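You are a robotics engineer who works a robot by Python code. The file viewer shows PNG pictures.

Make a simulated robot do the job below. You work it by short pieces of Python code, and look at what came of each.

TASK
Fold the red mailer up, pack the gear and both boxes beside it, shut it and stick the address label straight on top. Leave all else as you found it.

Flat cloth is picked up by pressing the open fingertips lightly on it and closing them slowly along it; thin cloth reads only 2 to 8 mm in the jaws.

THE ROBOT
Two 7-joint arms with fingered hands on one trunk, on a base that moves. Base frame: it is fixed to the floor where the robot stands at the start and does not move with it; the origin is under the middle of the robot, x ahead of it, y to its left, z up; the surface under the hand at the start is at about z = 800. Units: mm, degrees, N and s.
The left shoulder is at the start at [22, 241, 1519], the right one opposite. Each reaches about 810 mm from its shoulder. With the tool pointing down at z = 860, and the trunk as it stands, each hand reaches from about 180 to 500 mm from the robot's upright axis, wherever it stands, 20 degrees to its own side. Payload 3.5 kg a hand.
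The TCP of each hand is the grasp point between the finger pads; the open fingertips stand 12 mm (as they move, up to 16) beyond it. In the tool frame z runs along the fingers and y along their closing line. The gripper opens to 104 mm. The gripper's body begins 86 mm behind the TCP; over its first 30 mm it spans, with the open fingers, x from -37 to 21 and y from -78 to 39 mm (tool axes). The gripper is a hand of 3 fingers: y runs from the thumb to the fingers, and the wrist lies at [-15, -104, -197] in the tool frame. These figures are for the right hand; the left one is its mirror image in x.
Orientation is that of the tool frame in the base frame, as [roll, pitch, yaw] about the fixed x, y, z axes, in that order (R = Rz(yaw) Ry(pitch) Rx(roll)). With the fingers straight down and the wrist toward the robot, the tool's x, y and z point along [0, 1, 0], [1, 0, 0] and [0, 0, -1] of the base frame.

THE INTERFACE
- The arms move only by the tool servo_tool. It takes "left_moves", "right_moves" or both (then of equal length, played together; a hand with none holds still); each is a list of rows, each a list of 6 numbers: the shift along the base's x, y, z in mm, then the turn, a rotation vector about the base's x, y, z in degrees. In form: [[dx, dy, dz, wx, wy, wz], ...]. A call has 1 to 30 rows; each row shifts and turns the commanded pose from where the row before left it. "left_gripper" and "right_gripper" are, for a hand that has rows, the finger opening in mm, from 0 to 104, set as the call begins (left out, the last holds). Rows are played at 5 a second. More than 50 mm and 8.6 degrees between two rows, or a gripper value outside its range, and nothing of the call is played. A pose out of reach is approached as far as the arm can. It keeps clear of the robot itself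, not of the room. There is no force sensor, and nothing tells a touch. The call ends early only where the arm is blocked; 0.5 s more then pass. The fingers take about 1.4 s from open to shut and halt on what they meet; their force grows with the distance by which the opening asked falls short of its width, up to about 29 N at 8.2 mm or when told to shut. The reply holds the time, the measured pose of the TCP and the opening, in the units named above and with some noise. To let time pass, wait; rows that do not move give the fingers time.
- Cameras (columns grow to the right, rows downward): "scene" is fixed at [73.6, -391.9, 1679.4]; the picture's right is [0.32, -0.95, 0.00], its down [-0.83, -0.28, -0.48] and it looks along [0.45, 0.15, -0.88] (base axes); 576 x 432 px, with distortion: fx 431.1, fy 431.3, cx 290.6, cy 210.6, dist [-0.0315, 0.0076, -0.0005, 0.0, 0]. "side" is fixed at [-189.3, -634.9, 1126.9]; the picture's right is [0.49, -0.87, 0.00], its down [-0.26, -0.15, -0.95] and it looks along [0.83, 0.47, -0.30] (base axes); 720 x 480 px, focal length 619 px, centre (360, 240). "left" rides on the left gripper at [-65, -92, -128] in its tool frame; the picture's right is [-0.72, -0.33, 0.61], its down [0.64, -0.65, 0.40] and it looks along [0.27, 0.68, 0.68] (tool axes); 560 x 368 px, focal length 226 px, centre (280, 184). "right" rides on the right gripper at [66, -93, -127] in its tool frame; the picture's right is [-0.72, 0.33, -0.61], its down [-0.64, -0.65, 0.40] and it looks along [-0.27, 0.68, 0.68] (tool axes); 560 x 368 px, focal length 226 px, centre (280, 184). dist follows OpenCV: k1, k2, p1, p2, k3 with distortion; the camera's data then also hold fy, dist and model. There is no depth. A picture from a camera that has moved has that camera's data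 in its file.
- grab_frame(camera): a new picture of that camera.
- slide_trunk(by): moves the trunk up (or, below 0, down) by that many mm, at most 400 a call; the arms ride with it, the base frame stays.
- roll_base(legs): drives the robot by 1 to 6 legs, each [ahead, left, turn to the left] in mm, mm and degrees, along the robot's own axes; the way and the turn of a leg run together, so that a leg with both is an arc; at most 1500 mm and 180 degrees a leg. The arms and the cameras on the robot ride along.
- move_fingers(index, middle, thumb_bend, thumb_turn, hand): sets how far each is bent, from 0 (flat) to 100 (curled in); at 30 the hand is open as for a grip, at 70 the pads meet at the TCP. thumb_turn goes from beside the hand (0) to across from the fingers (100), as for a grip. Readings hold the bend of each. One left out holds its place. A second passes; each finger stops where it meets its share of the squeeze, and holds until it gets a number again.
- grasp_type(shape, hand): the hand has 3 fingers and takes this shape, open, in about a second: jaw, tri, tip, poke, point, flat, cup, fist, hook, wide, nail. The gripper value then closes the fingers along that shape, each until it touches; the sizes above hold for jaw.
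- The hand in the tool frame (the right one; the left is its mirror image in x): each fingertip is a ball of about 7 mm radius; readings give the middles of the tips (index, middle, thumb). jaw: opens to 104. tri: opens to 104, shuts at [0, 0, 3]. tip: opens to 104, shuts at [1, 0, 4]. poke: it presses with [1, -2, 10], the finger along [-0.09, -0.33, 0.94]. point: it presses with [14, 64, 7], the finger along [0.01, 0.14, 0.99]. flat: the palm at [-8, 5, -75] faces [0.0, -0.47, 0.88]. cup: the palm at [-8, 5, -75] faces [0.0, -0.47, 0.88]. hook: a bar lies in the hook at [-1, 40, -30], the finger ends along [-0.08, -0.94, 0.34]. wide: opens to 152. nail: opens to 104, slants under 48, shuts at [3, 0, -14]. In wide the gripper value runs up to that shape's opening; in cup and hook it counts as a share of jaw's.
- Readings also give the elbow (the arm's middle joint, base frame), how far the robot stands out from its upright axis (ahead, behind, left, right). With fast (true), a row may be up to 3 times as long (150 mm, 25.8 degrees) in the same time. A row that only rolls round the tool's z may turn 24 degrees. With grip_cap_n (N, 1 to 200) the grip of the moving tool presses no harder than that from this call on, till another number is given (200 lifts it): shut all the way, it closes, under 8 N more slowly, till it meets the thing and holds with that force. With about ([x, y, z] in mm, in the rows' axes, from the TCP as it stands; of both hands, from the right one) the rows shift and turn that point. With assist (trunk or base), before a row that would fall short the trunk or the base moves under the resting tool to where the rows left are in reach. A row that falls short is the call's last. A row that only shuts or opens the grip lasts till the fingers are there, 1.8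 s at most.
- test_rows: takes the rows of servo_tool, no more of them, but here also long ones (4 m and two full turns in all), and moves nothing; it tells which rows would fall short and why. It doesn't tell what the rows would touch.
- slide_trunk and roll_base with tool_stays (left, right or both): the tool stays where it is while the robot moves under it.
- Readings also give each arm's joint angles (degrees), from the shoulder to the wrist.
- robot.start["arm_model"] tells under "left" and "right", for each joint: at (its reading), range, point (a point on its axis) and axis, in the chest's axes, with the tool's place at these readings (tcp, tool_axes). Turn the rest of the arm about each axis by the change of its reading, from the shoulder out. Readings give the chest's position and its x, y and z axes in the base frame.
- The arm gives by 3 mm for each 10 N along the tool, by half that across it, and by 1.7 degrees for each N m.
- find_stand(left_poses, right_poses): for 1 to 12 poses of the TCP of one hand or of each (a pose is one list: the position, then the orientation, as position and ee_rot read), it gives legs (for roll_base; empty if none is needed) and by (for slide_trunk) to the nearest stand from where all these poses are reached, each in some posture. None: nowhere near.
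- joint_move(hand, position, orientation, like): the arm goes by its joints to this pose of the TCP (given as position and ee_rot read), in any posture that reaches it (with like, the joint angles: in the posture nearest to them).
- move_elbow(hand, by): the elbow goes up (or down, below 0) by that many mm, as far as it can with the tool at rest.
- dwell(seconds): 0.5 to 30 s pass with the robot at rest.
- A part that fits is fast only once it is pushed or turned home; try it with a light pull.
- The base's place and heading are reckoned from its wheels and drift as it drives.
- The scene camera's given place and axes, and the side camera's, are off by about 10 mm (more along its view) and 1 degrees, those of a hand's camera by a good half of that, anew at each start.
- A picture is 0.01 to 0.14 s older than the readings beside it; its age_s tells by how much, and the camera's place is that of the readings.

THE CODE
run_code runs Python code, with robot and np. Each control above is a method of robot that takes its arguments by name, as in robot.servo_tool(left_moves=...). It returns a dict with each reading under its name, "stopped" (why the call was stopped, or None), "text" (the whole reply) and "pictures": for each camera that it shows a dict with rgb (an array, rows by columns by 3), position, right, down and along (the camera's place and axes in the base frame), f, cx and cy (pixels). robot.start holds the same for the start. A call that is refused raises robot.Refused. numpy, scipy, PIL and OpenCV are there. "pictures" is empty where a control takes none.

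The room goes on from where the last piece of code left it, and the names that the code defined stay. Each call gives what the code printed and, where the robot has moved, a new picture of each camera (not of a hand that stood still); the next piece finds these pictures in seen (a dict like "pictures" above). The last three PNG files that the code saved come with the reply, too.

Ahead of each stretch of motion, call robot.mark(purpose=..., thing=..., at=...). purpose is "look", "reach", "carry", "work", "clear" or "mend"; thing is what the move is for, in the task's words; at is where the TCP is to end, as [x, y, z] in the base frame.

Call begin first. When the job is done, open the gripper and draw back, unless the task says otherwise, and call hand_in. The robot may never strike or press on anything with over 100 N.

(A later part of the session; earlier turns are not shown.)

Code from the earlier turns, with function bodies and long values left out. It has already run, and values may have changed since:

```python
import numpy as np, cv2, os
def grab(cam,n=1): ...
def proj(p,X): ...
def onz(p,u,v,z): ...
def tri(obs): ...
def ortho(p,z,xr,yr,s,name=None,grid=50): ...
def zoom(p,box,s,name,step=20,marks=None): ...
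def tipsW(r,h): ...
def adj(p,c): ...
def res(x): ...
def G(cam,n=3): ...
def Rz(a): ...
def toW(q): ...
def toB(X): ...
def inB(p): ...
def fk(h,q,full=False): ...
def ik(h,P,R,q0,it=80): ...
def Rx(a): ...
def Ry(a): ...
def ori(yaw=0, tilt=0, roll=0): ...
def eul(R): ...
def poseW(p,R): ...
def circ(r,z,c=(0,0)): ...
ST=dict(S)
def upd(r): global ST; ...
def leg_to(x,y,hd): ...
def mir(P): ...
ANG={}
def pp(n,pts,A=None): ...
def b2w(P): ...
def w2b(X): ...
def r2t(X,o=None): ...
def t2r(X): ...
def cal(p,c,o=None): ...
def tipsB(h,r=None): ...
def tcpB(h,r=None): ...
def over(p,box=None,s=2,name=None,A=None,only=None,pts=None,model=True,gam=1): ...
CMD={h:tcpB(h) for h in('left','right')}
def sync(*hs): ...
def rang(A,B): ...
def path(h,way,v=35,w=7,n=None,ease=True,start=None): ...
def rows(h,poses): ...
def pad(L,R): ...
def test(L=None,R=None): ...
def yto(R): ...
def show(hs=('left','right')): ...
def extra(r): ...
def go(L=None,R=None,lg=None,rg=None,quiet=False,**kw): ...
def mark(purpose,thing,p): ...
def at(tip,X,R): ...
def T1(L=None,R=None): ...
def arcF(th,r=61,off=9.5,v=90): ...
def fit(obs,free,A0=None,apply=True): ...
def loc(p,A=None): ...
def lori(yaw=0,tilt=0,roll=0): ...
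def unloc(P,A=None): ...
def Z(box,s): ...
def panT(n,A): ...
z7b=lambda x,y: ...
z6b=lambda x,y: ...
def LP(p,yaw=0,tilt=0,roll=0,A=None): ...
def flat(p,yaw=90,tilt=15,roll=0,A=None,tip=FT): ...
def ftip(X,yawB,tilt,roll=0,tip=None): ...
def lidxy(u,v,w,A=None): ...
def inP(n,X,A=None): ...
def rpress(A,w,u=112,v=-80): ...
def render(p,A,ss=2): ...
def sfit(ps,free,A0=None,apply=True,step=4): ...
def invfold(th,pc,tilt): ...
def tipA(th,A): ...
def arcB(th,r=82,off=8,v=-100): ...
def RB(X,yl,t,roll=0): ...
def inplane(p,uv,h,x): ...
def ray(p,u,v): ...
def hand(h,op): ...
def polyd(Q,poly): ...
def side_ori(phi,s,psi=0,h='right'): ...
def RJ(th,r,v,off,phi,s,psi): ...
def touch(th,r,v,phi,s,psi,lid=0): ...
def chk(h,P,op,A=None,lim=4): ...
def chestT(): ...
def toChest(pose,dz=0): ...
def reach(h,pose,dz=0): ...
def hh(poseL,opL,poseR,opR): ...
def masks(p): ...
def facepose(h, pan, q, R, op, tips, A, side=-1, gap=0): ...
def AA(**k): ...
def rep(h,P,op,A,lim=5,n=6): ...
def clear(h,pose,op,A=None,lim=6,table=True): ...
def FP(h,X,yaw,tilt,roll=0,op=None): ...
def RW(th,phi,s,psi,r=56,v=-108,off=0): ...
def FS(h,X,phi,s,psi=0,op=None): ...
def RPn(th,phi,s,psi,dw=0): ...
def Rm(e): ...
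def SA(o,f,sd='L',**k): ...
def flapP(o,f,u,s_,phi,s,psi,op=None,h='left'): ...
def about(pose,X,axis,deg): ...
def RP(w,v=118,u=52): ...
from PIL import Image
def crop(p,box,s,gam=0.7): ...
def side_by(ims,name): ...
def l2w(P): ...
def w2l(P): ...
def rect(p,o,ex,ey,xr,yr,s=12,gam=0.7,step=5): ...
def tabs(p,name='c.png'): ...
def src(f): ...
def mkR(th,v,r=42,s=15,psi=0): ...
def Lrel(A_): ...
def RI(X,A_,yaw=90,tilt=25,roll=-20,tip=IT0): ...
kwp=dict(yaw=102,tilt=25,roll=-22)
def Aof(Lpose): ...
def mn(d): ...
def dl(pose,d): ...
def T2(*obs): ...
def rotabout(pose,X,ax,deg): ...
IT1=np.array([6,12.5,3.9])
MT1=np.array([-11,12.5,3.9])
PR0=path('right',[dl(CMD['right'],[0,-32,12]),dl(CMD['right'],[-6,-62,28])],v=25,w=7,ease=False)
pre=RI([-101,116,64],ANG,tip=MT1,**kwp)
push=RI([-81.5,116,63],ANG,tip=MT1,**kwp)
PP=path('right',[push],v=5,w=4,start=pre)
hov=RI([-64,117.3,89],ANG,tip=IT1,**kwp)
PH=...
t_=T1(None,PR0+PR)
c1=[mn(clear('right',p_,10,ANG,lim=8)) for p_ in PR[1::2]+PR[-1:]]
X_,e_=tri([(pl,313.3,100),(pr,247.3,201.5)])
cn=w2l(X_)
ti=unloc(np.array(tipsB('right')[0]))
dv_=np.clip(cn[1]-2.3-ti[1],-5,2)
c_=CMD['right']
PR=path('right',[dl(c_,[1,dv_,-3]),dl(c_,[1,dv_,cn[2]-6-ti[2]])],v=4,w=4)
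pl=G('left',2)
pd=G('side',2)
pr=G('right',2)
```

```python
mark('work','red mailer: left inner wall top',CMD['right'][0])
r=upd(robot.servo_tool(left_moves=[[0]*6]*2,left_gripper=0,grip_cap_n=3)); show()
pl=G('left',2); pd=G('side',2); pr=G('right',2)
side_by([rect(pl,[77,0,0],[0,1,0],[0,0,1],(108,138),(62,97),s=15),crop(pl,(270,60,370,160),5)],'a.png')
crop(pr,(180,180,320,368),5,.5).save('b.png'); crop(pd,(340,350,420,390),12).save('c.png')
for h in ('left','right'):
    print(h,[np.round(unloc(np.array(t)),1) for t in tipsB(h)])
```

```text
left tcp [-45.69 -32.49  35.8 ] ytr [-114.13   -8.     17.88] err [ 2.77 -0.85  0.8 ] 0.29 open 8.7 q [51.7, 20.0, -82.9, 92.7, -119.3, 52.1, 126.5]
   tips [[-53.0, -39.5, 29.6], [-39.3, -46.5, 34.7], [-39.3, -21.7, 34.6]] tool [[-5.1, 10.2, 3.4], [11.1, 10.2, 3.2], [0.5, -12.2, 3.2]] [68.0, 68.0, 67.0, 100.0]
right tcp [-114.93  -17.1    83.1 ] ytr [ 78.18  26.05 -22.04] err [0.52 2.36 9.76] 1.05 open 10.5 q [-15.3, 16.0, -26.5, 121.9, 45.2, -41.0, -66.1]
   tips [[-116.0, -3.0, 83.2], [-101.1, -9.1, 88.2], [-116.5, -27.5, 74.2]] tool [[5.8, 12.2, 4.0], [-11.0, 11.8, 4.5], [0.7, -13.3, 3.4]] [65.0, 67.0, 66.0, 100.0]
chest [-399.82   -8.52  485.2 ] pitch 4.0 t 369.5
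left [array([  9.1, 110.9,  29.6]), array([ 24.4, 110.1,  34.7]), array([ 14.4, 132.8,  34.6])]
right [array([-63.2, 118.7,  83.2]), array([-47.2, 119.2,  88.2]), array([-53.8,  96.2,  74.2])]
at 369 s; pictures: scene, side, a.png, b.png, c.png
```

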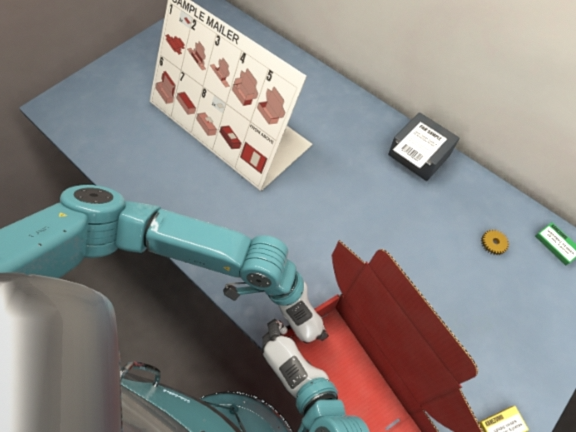

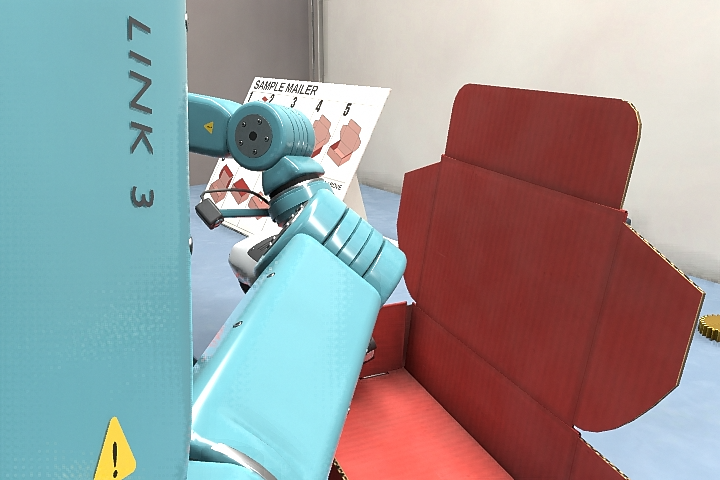

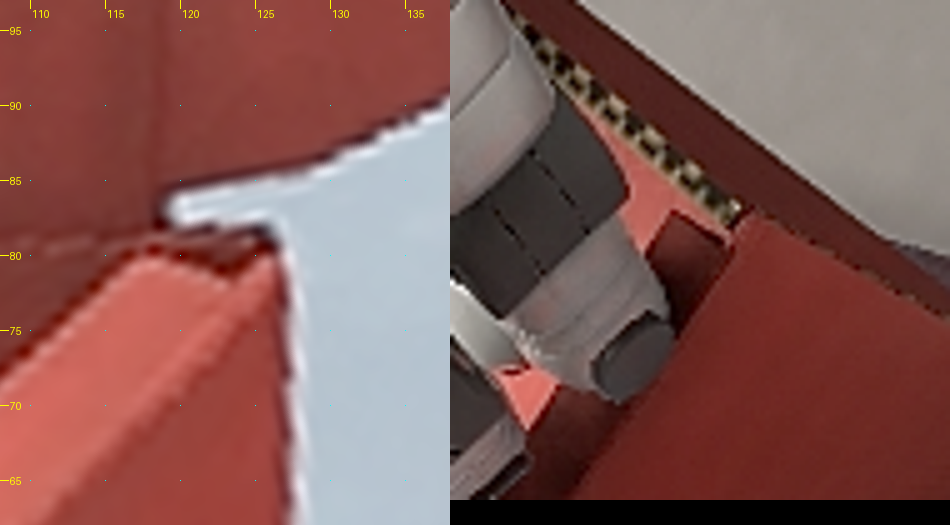

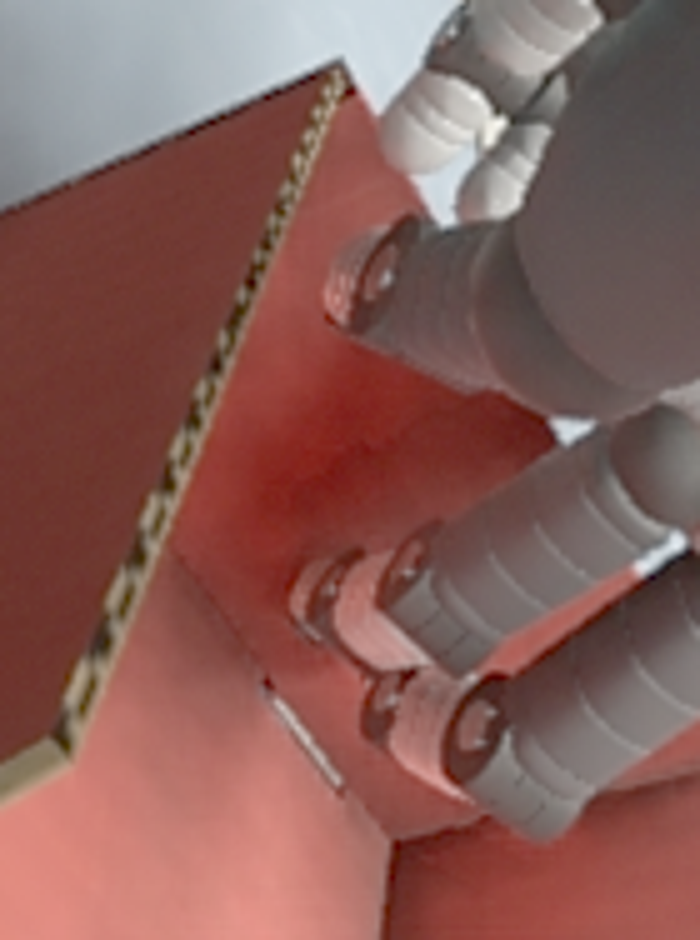

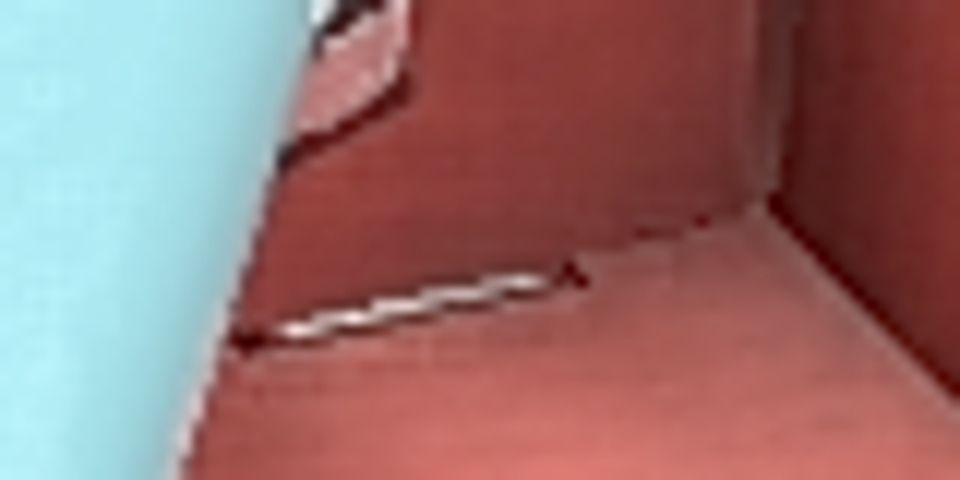

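```python
def state(tag,n=2):
    global pl,pd,pr
    pl=G('left',n); pd=G('side',n); pr=G('right',n)
    print(tag,'R',[np.round(unloc(np.array(t)),1) for t in tipsB('right')][0],'L',[np.round(unloc(np.array(t)),1) for t in tipsB('left')],ST['left_opening'])
    a=crop(pd,(345,355,415,390),10); b=rect(pr,[0,0,1.7],[1,0,0],[0,1,0],(18,68),(108,128),s=14,gam=.5); c=rect(pl,[77,0,0],[0,1,0],[0,0,1],(110,134),(68,88),s=14)
    o=Image.new('RGB',(a.width+b.width+c.width,350)); o.paste(a,(0,0)); o.paste(b,(a.width,0)); o.paste(c,(a.width+b.width,0)); return o
def stack(ims,name):
    o=Image.new('RGB',(max(i.width for i in ims),sum(i.height for i in ims))); y=0
    for i in ims: o.paste(i,(0,y)); y+=i.height
    o.save(name)
i0=state('cap3')
mark('work','red mailer: left inner wall',CMD['left'][0])
r=upd(robot.servo_tool(left_moves=[[0]*6]*3,left_gripper=0,grip_cap_n=200))
i1=state('full')
stack([i0,i1],'a.png'); show()
```

```text
cap3 R [-63.2 118.7  83.2] L [array([  9.1, 110.9,  29.6]), array([ 24.4, 110.1,  34.7]), array([ 14.4, 132.8,  34.6])] 8.7
full R [-63.4 119.6  82.9] L [array([  7.1, 111.8,  30.4]), array([ 24.6, 109.9,  35.5]), array([ 14.2, 128.6,  35. ])] 5.5
left tcp [-45.64 -34.02  36.3 ] ytr [-114.02   -8.     17.98] err [ 2.82 -2.38  1.3 ] 0.36 open 5.5 q [51.7, 20.0, -82.8, 92.7, -119.2, 52.0, 126.4]
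   tips [[-54.5, -37.9, 30.4], [-39.2, -46.7, 35.5], [-41.2, -25.4, 35.0]] tool [[-7.7, 7.9, 2.6], [10.6, 9.0, 3.0], [-0.3, -9.4, 2.7]] [70.0, 70.0, 68.0, 100.0]
right tcp [-114.73  -16.23   82.8 ] ytr [ 78.08  26.05 -22.04] err [0.72 3.23 9.46] 1.05 open 11.3 q [-15.2, 16.0, -26.5, 121.8, 45.2, -40.9, -66.1]
   tips [[-115.7, -2.2, 82.9], [-100.9, -8.3, 87.9], [-116.3, -26.6, 73.9]] tool [[5.8, 12.2, 4.0], [-11.0, 11.8, 4.5], [0.7, -13.3, 3.4]] [66.0, 67.0, 66.0, 100.0]
chest [-399.57   -8.26  485.2 ] pitch 4.0 t 370.2
at 370 s; pictures: scene, left, side, a.png
```

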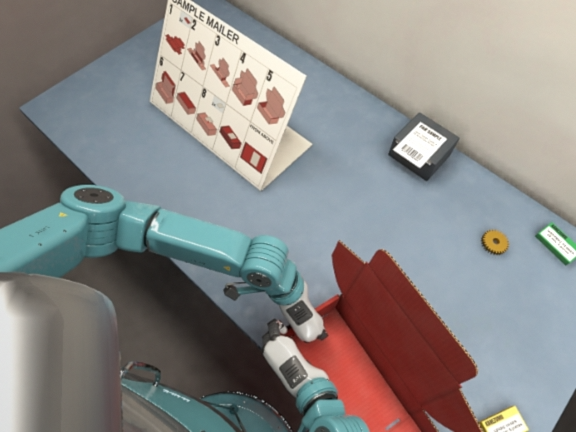

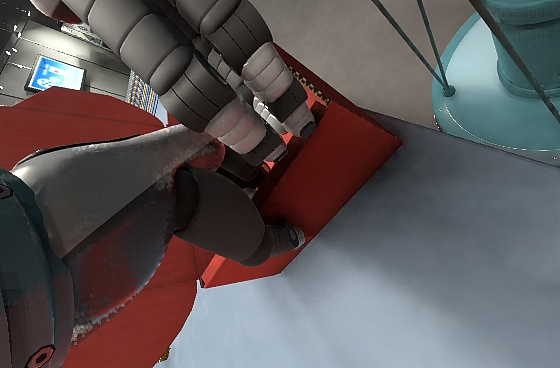

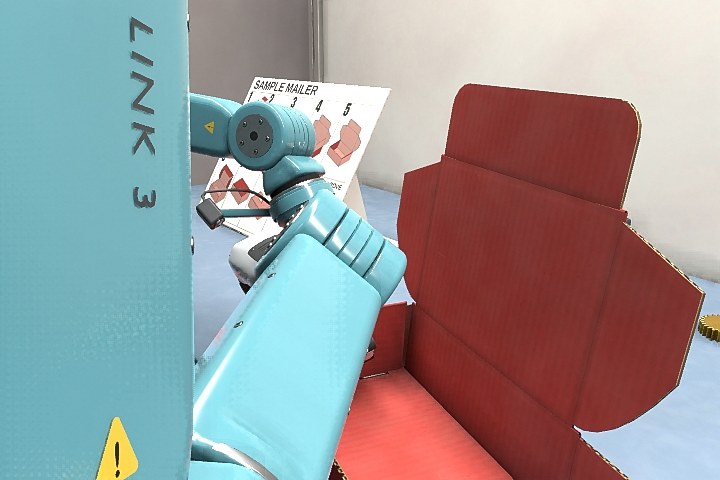

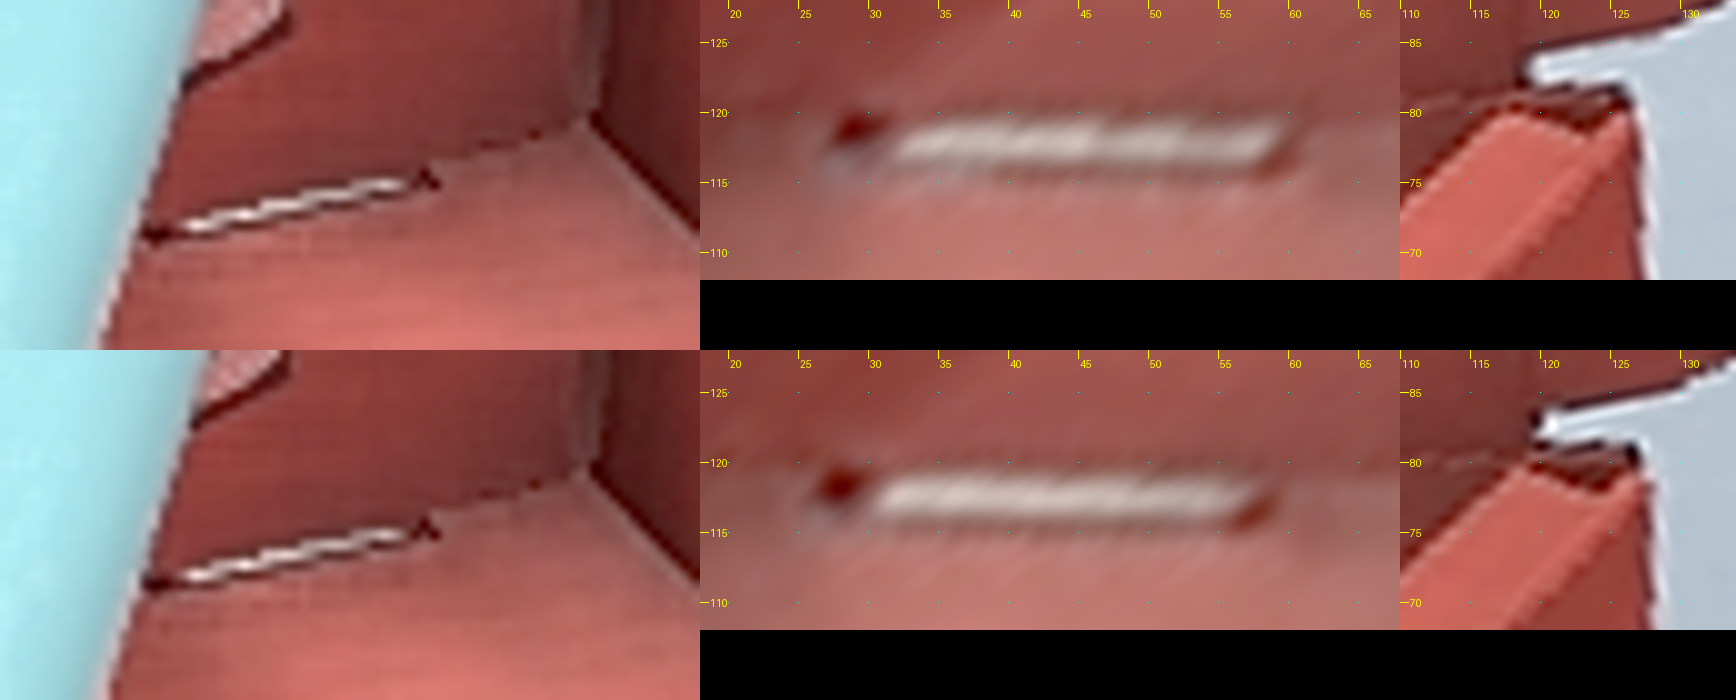

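```python
mark('clear','red mailer: left double wall',CMD['left'][0])
r=upd(robot.servo_tool(left_moves=[[0]*6]*4,left_gripper=22))
i2=state('open')
stack([i1,i2],'a.png'); show()
```

```text
open R [-63.9 119.7  83.2] L [array([  7.9, 102.9,  27.5]), array([ 24.5, 102. ,  33.3]), array([ 13.7, 139.1,  35.8])] 22.4
left tcp [-45.93 -32.75  36.1 ] ytr [-114.1    -8.09   17.88] err [ 2.53 -1.12  1.1 ] 0.33 open 22.4 q [51.8, 20.1, -82.9, 92.8, -119.3, 52.2, 126.5]
   tips [[-57.3, -46.3, 27.5], [-42.5, -53.9, 33.3], [-37.3, -15.6, 35.8]] tool [[-6.5, 18.1, 4.3], [11.1, 18.1, 3.9], [-0.1, -18.9, 3.1]] [62.0, 62.0, 62.0, 100.0]
right tcp [-114.89  -15.96   83.  ] ytr [ 78.12  26.14 -22.06] err [0.56 3.5  9.66] 1.14 open 10.6 q [-15.2, 15.9, -26.6, 121.8, 45.2, -40.9, -66.1]
   tips [[-116.2, -1.9, 83.2], [-101.1, -8.0, 88.2], [-116.4, -26.3, 74.1]] tool [[6.0, 12.2, 3.8], [-11.0, 11.8, 4.5], [0.7, -13.3, 3.4]] [66.0, 67.0, 66.0, 100.0]
chest [-399.86   -8.33  485.2 ] pitch 4.0 t 372.0
at 372 s; pictures: scene, left, side, a.png
```

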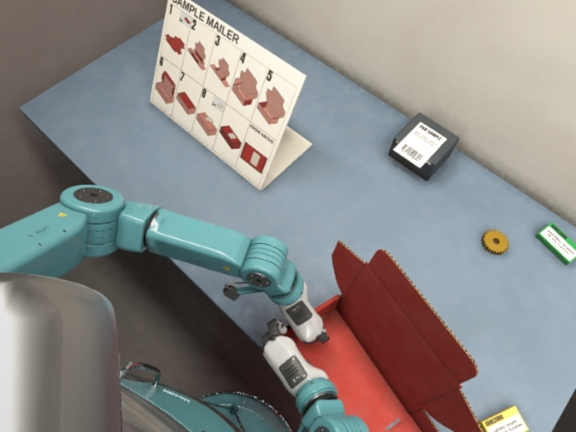

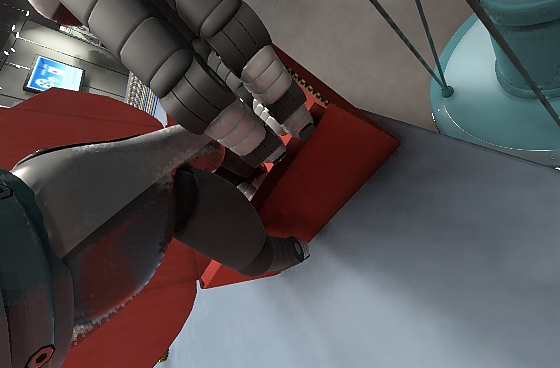

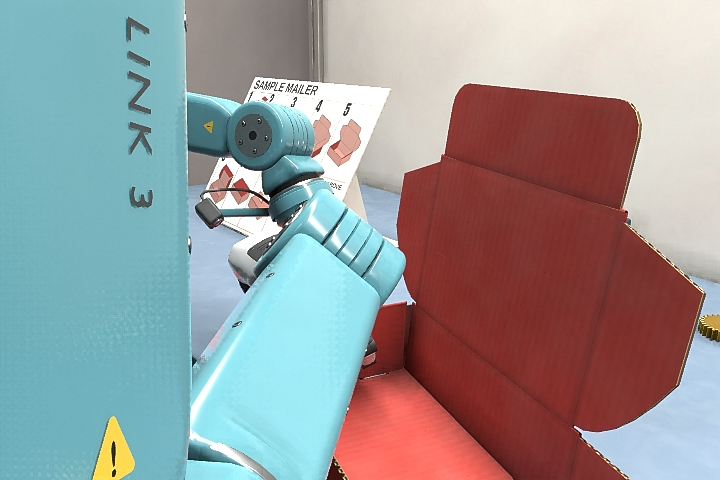

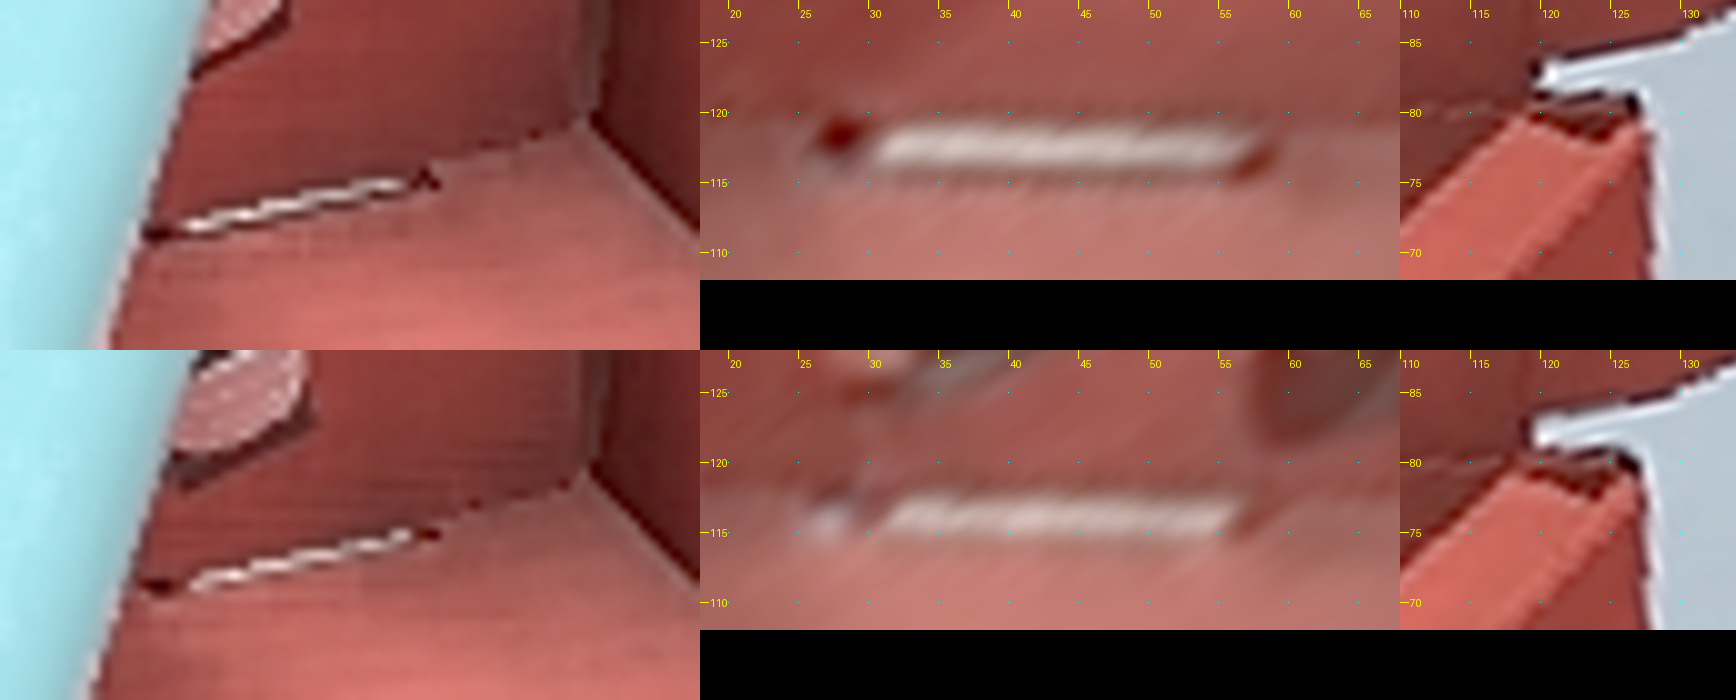

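```python
ps=G('scene',2); ANG.update(B=84,F=90,sL=75,iL=105)
sfit([ps,pl,pd],['du','dv','yaw','B','lid'],step=2)
ITL=np.array([-6,12.5,3.9])
def LI(X,yaw,tilt,roll,A_=None,tip=ITL):
    A_=ANG if A_ is None else A_
    return at(tip,loc(X,A_),LP([0,0,0],yaw,tilt,roll,A=A_)[1])
for yw,tl_,ro in ((-90,45,-15),(-100,45,-15),(-90,45,-25),(-90,35,-25),(-80,45,-25),(-90,55,-20),(-105,50,-5)):
    a_=LI([97,113,55],yw,tl_,ro); b_=LI([86,113,55],yw,tl_,ro)
    print(yw,tl_,ro,clear('left',a_,10,ANG,lim=9),'|',clear('left',b_,10,AA(B=91),lim=6),int(reach('left',a_)))
```

```text
{'du': -106.3, 'dv': -137.8, 'yaw': -24.8, 'B': 86.5, 'lid': -4.9} cost 1348 -> 280
-90 45 -15 {'iT-B': 5.3, 'i-dL': 5.9, 'i-B': 6.0, 'i-lid': 7.6, 'i-eBL': 7.6, 'iT-eBL': 9.0} | {'iT-B': -1.5, 'i-B': -0.3, 'i-oL': 1.4, 'i-dL': 2.0, 'i-eBL': 2.4, 'i-lid': 2.9, 'tT-oL': 3.6, 'i-iL': 3.9, 'iT-eBL': 4.2, 'iT-iL': 4.3, 'i-sL': 4.4} 696
-100 45 -15 {'iT-B': 5.3, 'i-B': 6.4, 'i-dL': 8.2, 'i-lid': 8.6, 'i-eBL': 8.9} | {'iT-B': -1.4, 'i-B': 0.1, 'i-oL': 3.3, 'i-dL': 3.5, 'i-lid': 3.7, 'i-eBL': 3.7, 'iT-eBL': 4.3, 'iT-iL': 4.4, 'i-iL': 4.4} 724
-90 45 -25 {'iT-B': 5.3, 'i-B': 7.0, 'iT-eBL': 9.0} | {'iT-B': -1.5, 'i-B': 0.7, 'tT-oL': 3.2, 'i-eBL': 4.2, 'iT-eBL': 4.2, 'iT-iL': 4.3, 'i-oL': 4.9, 'i-iL': 5.0, 'i-dL': 5.6, 'tT-B': 5.6, 'i-lid': 5.7} 726
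-90 35 -25 {'iT-B': 5.3, 'i-B': 7.0, 'iT-eBL': 8.9} | {'iT-B': -1.5, 'i-B': 0.7, 'iT-eBL': 4.2, 'iT-iL': 4.3, 'tT-oL': 4.4, 'i-eBL': 4.8, 'i-lid': 5.0, 'i-dL': 5.2, 'i-iL': 5.4} 707
-80 45 -25 {'iT-B': 5.2, 'i-B': 6.6, 'i-eBL': 8.8, 'iT-eBL': 9.0} | {'iT-B': -1.5, 'i-B': 0.3, 'tT-oL': 0.7, 'i-oL': 3.2, 'tT-B': 3.5, 'i-eBL': 3.6, 'tT-eBL': 3.9, 'iT-eBL': 4.2, 'iT-iL': 4.3, 'i-iL': 4.4, 'i-dL': 4.5, 't-oL': 4.7, 'i-lid': 4.9} 698
-90 55 -20 {'iT-B': 5.3, 'i-B': 6.5, 'i-eBL': 8.5} | {'iT-B': -1.5, 'i-B': 0.2, 'i-oL': 2.0, 'tT-oL': 3.0, 'i-eBL': 3.0, 'i-iL': 4.1, 'iT-eBL': 4.3, 'i-dL': 4.3, 'iT-iL': 4.4, 'tT-B': 4.5, 'tT-eBL': 4.9, 't-oL': 5.4, 'i-lid': 5.9} 732
-105 50 -5 {'i-dL': 4.3, 'iT-B': 5.4, 'i-B': 5.7, 'i-eBL': 6.5, 'i-lid': 7.3} | {'iT-B': -1.4, 'i-B': -0.6, 'i-oL': -0.4, 'i-dL': 0.7, 'i-eBL': 1.3, 'i-lid': 2.8, 'i-iL': 3.2, 'i-sL': 3.3, 'iT-eBL': 4.3, 'iT-iL': 4.4} 721
at 372 s; pictures: none, as the robot has not moved
```

```python
c_=CMD['right']
PR=path('right',[dl(c_,[0,-2,-5])],v=1.8,w=4)
mark('work','red mailer: left inner wall top',PR[-1][0])
go(None,PR)
i3=state('more')
stack([i2,i3],'a.png')
side_by([crop(pl,(270,60,370,160),6),crop(pr,(220,170,320,270),6,.5)],'b.png')
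```

```text
right tcp [-115.43  -17.62   82.5 ] ytr [ 78.16  26.77 -22.3 ] err [ 0.86  3.65 14.16] 1.79 open 10.7 q [-15.4, 16.6, -26.6, 121.6, 46.3, -39.7, -66.8]
   tips [[-116.1, -2.8, 83.0], [-101.6, -9.8, 87.8], [-116.9, -27.9, 73.5]] tool [[5.7, 13.1, 4.2], [-11.0, 11.8, 4.5], [0.7, -13.3, 3.4]] [65.0, 67.0, 66.0, 100.0]
chest [-400.06   -8.37  485.3 ] pitch 4.0 t 373.0
more R [-65.5 118.6  83. ] L [array([  5.9, 103.4,  27.5]), array([ 22.6, 102.8,  33.3]), array([ 11.3, 139.7,  35.8])] 22.4
at 373 s; pictures: scene, side, a.png, b.png
```

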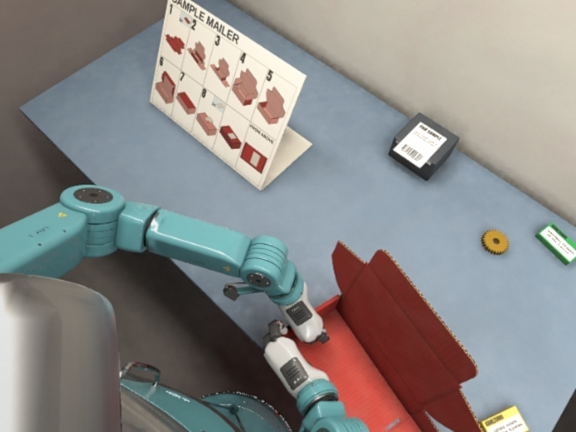

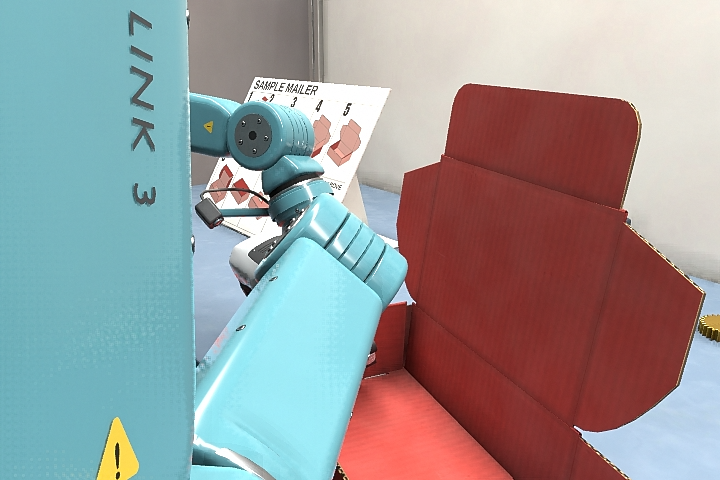

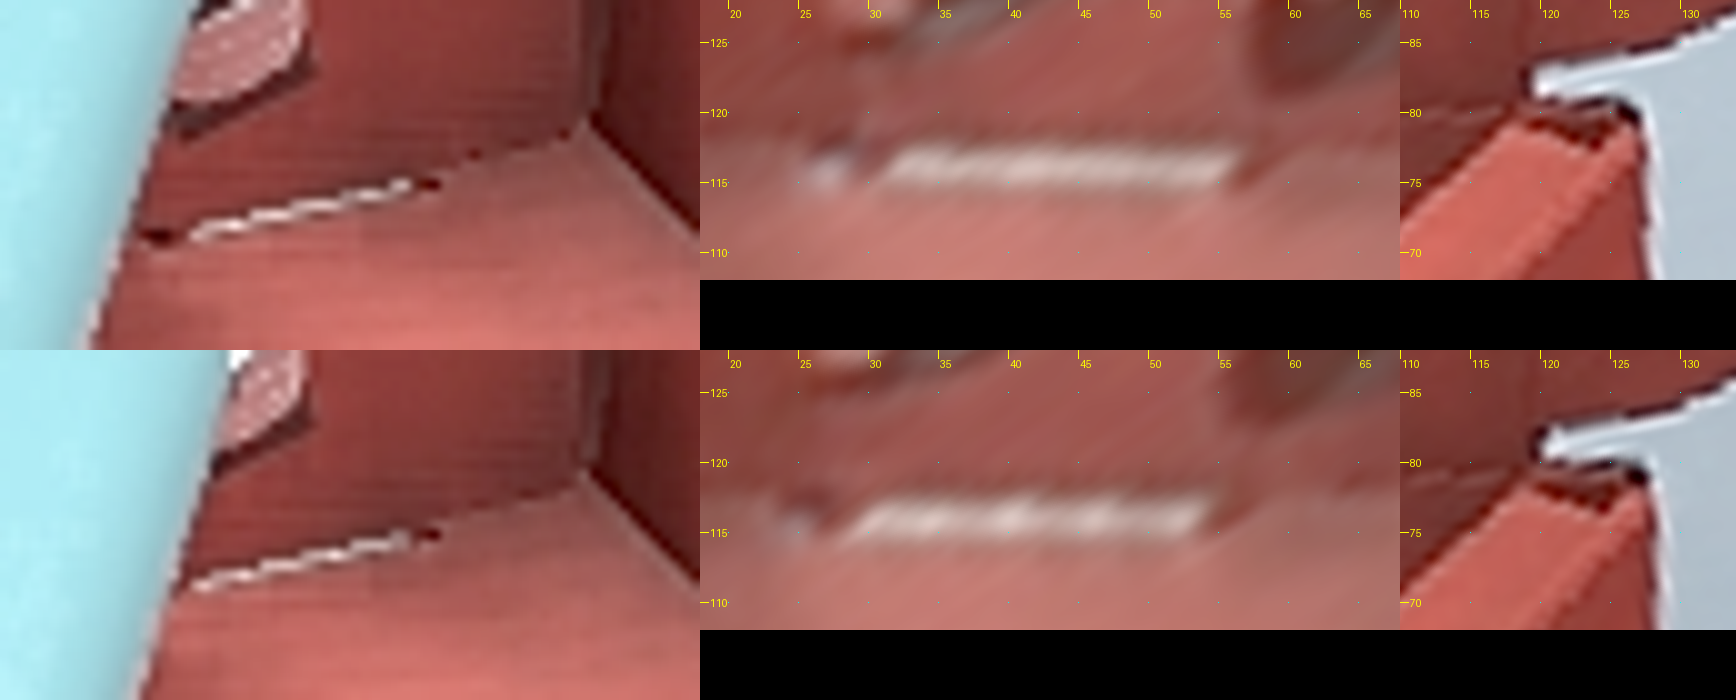

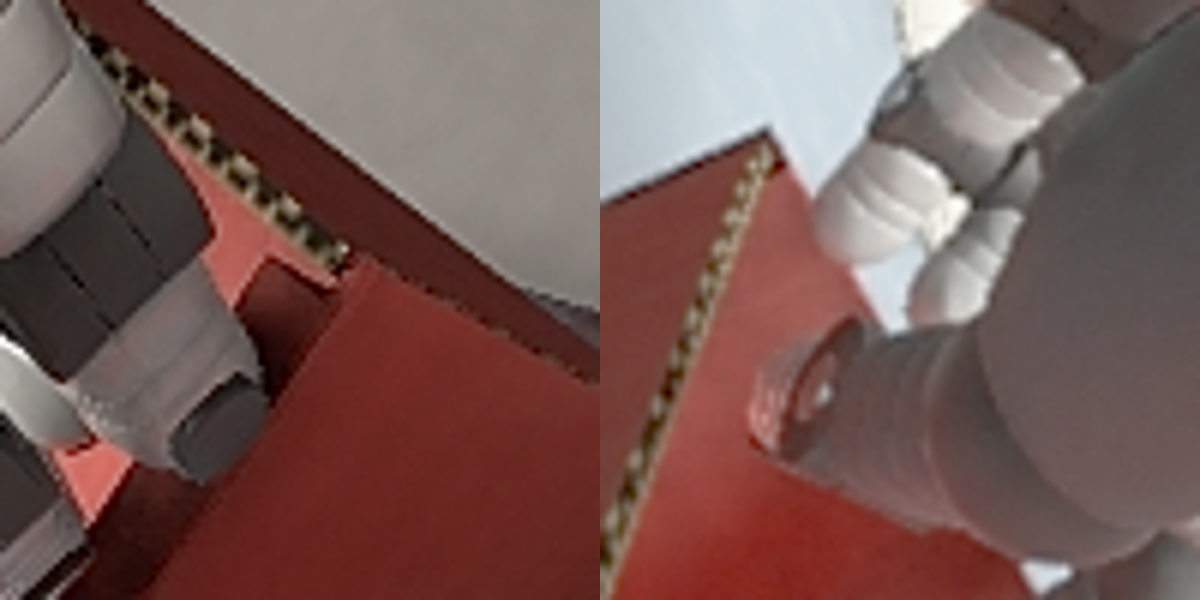

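```python
c_=CMD['right']
PR=path('right',[dl(c_,[0,2,6]),dl(c_,[0,3.5,13]),dl(c_,[0,3.5,19])],v=2.5,w=4)
mark('clear','red mailer: left inner wall top',PR[-1][0])
go(None,PR)
i4=state('lifted')
stack([i3,i4],'a.png')
```

```text
right tcp [-115.85  -16.7    89.1 ] ytr [ 78.17  25.01 -21.95] err [-1.03  1.4   1.76] 0.13 open 10.2 q [-15.2, 15.5, -26.3, 123.6, 42.7, -43.6, -63.8]
   tips [[-118.0, -4.0, 88.4], [-102.0, -8.6, 94.0], [-117.4, -27.2, 80.4]] tool [[6.5, 10.6, 3.5], [-11.0, 11.8, 4.5], [0.7, -13.3, 3.4]] [67.0, 67.0, 66.0, 100.0]
chest [-399.24   -8.8   485.1 ] pitch 4.0 t 375.5
lifted R [-66.7 116.6  88.4] L [array([  5.1, 102.6,  27.7]), array([ 21.7, 102. ,  33.4]), array([ 10.4, 138.9,  35.9])] 22.1
at 376 s; pictures: scene, right, side, a.png
```

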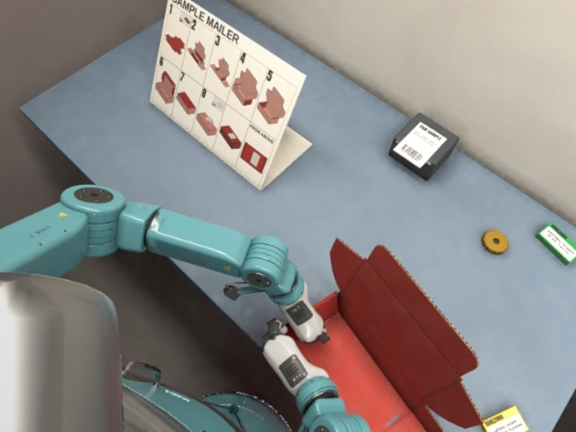

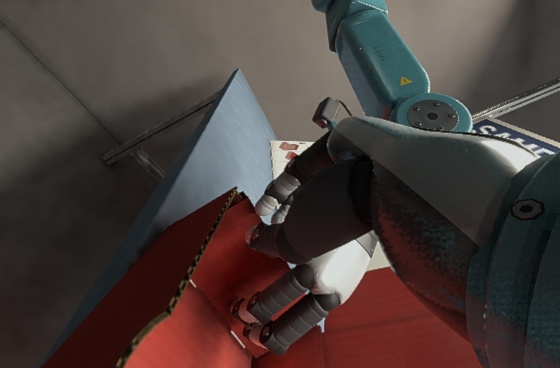

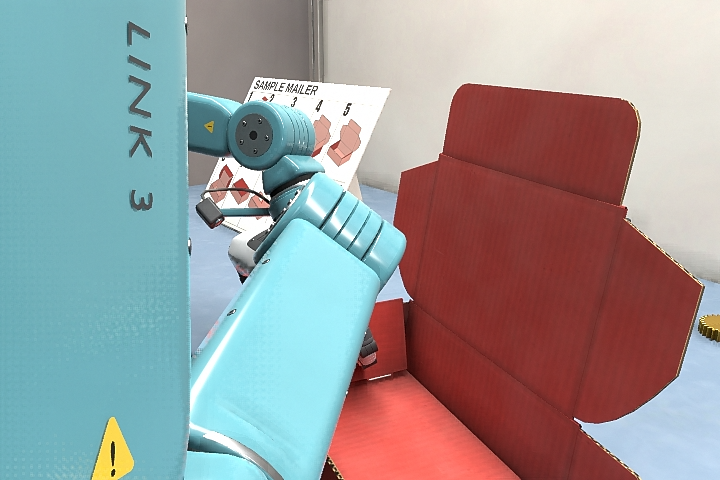

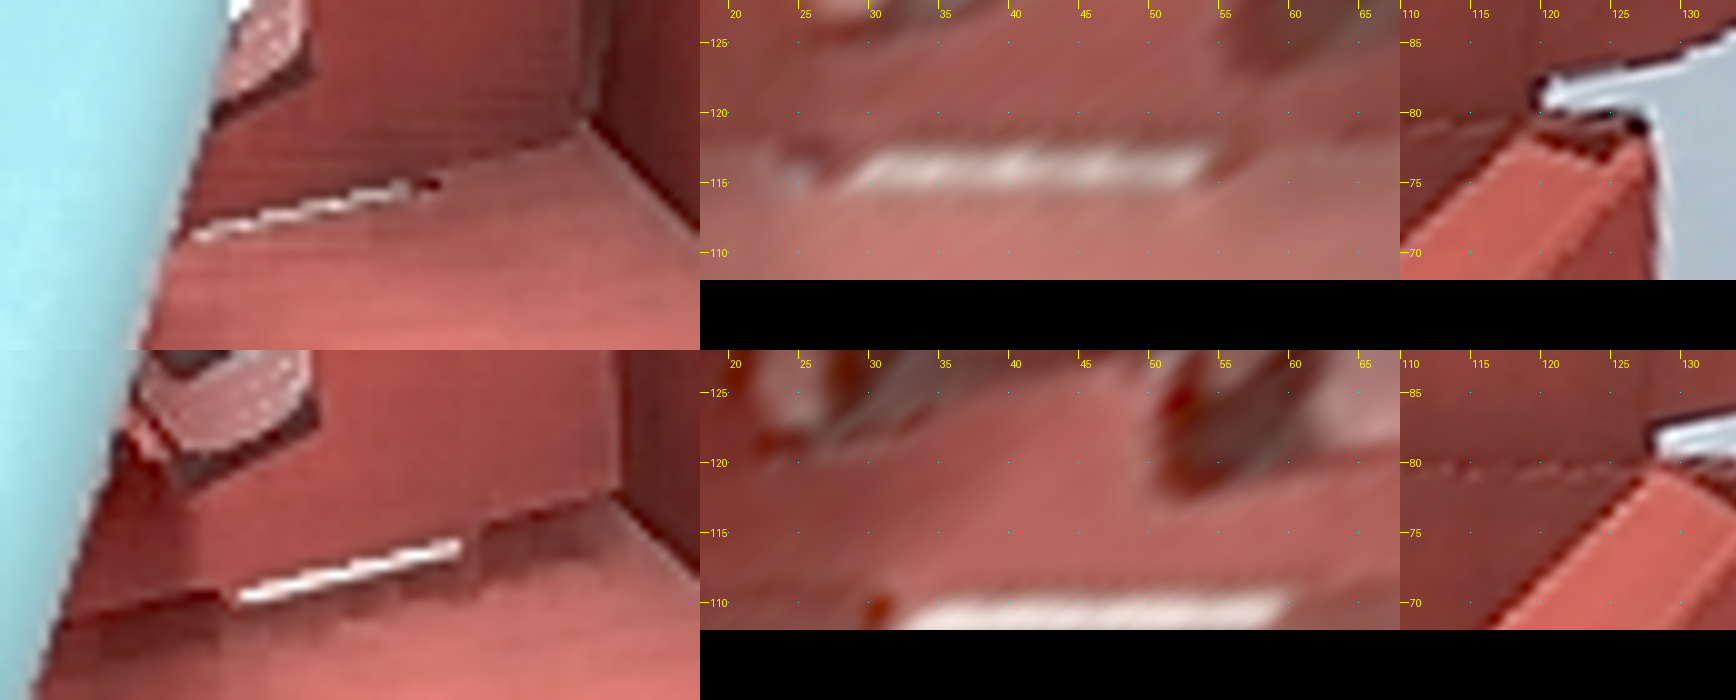

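```python
ps=G('scene',2); ANG.update(B=84,F=87,oL=87,sL=66,iL=106)
sfit([ps,pl,pd,pr],['du','dv','yaw','B','lid','F'],step=2)
over(pl,box=(180,0,430,320),s=3,name='a.png',gam=.7); over(pr,box=(40,160,340,368),s=4,name='b.png',gam=.6); over(ps,box=(230,220,500,432),s=4,name='c.png')
for h in ('left','right'):
    print(h,[np.round(unloc(np.array(t)),1) for t in tipsB(h)])
```

```text
{'du': -102.7, 'dv': -133.2, 'yaw': -23.3, 'B': 84.5, 'lid': -3.6, 'F': 79.9} cost 6754 -> 925
left [array([ 6.2, 96.8, 27.7]), array([22.8, 95.8, 33.4]), array([ 12.5, 133. ,  35.9])]
right [array([-65.2, 112.6,  88.4]), array([-48.6, 114.7,  94. ]), array([-55.4,  91.6,  80.4])]
at 376 s; pictures: a.png, b.png, c.png
```

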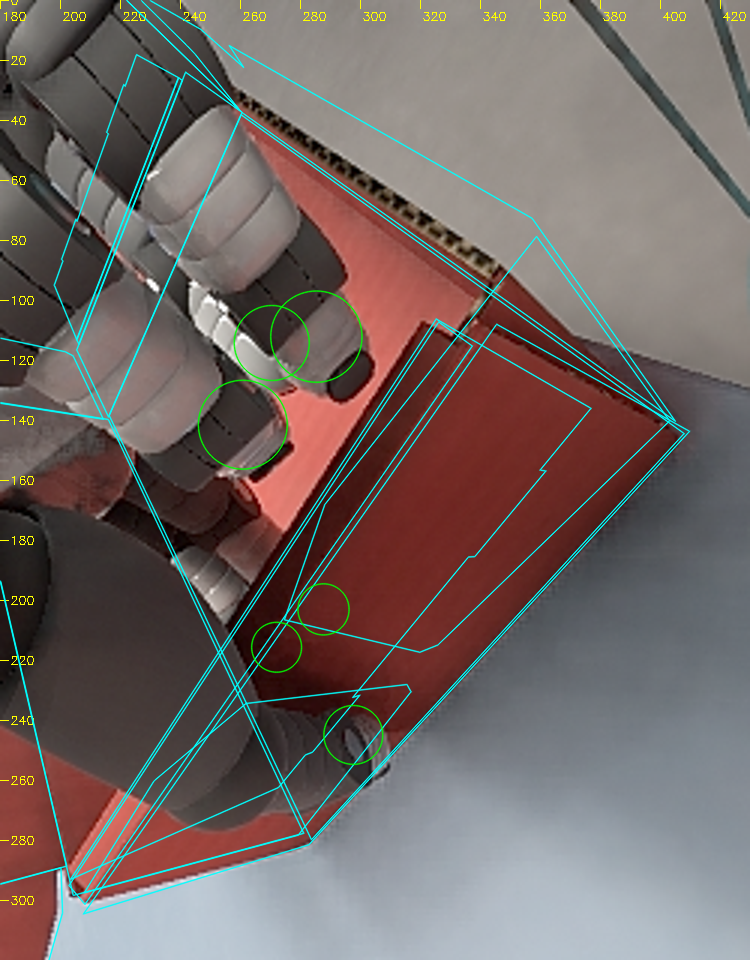

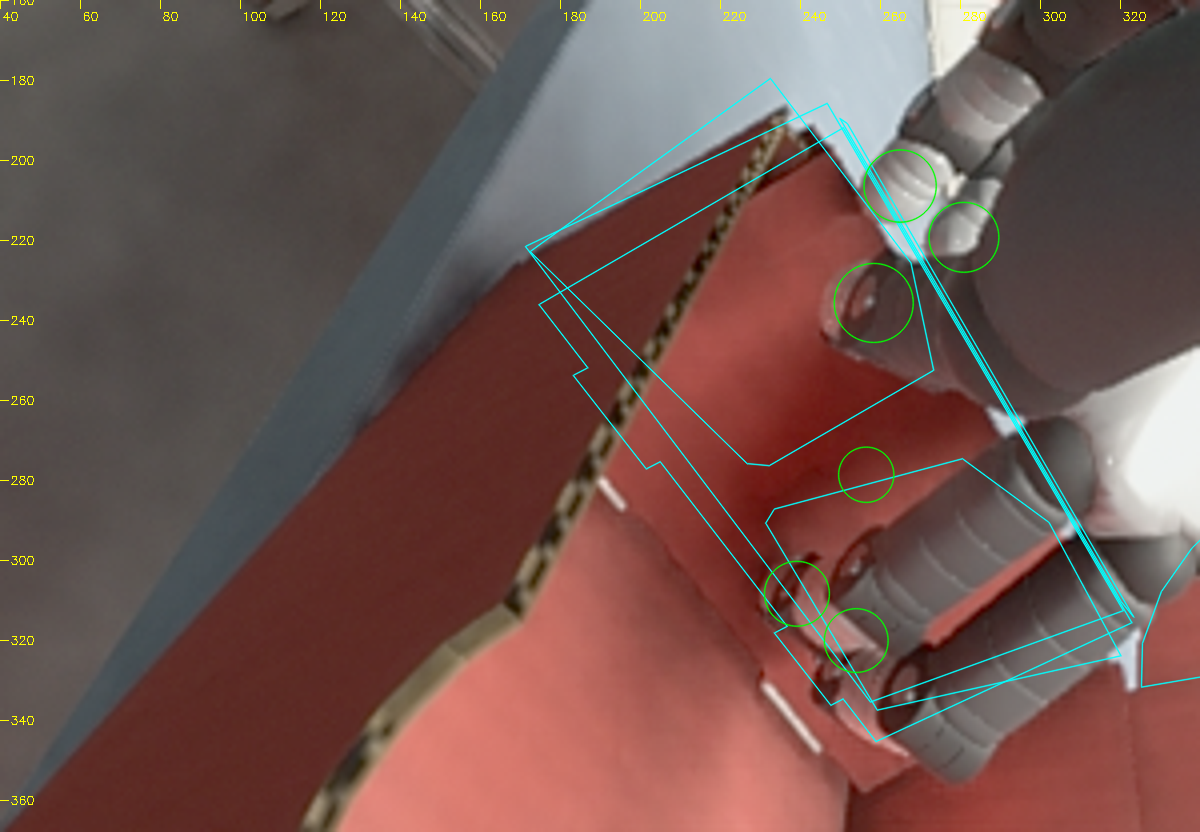

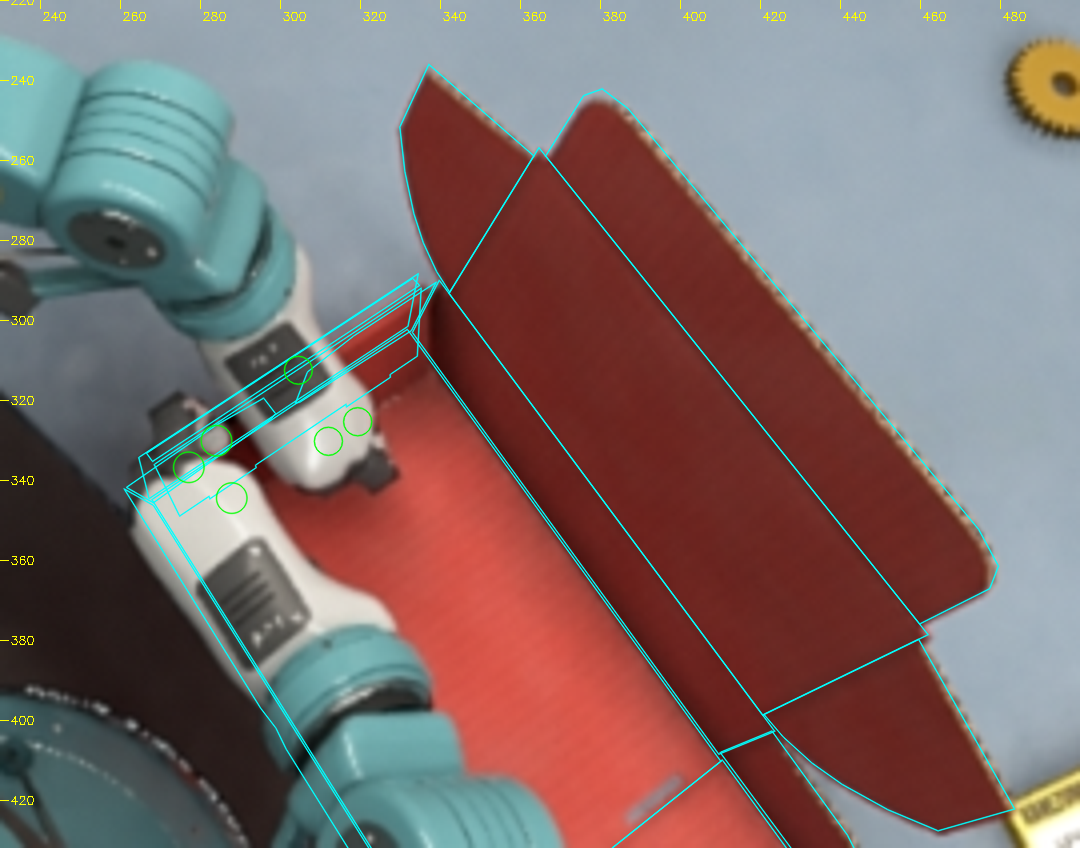

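```python
ANG['F']=85
Lc=dl(CMD['left'],[0,6,0])
pre=RI([-101,114,64],ANG,tip=MT1,**kwp)
PR=path('right',[RI([-74,112,108],ANG,tip=IT1,**kwp),RI([-108,111,104],ANG,tip=IT1,**kwp),RI([-104,113,80],ANG,tip=MT1,**kwp),pre],v=18,w=5)
print(len(PR),[mn(clear('right',p_,10,ANG,lim=8)) for p_ in PR],[hh(Lc,12,p_,10) for p_ in PR[:4]])
t_=T1(None,PR); print(t_)
if t_.startswith('every'):
    mark('mend','red mailer: front wall',pre[0]); go(None,PR,quiet=True)
    mark('mend','red mailer: left double wall',Lc[0]); go(path('left',[Lc],n=2,ease=False)+[Lc]*2,None,lg=0,grip_cap_n=12)
    pl=G('left',1); pd=G('side',1); ps=G('scene',1); pr=G('right',1)
    ANG.update(oL=90,sL=66,iL=114)
    sfit([ps,pl,pd],['du','dv','yaw','B'],step=2)
    over(pl,box=(180,0,430,320),s=3,name='a.png',gam=.7)
    for h in ('left','right'):
        print(h,[np.round(unloc(np.array(t)),1) for t in tipsB(h)])
```

```text
8 [None, None, None, None, None, None, None, ('mT-F', 6.9)] [('palm/m', 5.0), ('palm/m', 9.4), ('palm/mT', 23.0), ('palm/mT', 40.2)]
every row is in reach
left tcp [-43.11 -27.27  36.4 ] ytr [-114.1    -8.09   17.88] err [ 2.97 -1.14  1.4 ] 0.33 open 13.7 q [51.8, 20.8, -82.7, 92.7, -118.5, 51.9, 125.5]
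   tips [[-51.7, -34.0, 30.3], [-37.0, -41.8, 35.2], [-38.8, -17.7, 36.1]] tool [[-6.3, 10.4, 2.9], [11.1, 10.8, 3.2], [-0.5, -10.4, 1.7]] [69.0, 68.0, 65.0, 100.0]
chest [-399.26   -8.7   485.7 ] pitch 4.0 t 379.0
{'du': -102.4, 'dv': -135.2, 'yaw': -22.6, 'B': 84.9} cost 1159 -> 457
left [array([  8. , 112.9,  30.3]), array([ 24.7, 111.4,  35.2]), array([ 13.7, 133. ,  36.1])]
right [array([-116.5,  116.6,   60.5]), array([-100.7,  117.1,   65.3]), array([-107.6,   94. ,   51.7])]
at 379 s; pictures: scene, right, left, side, a.png
```

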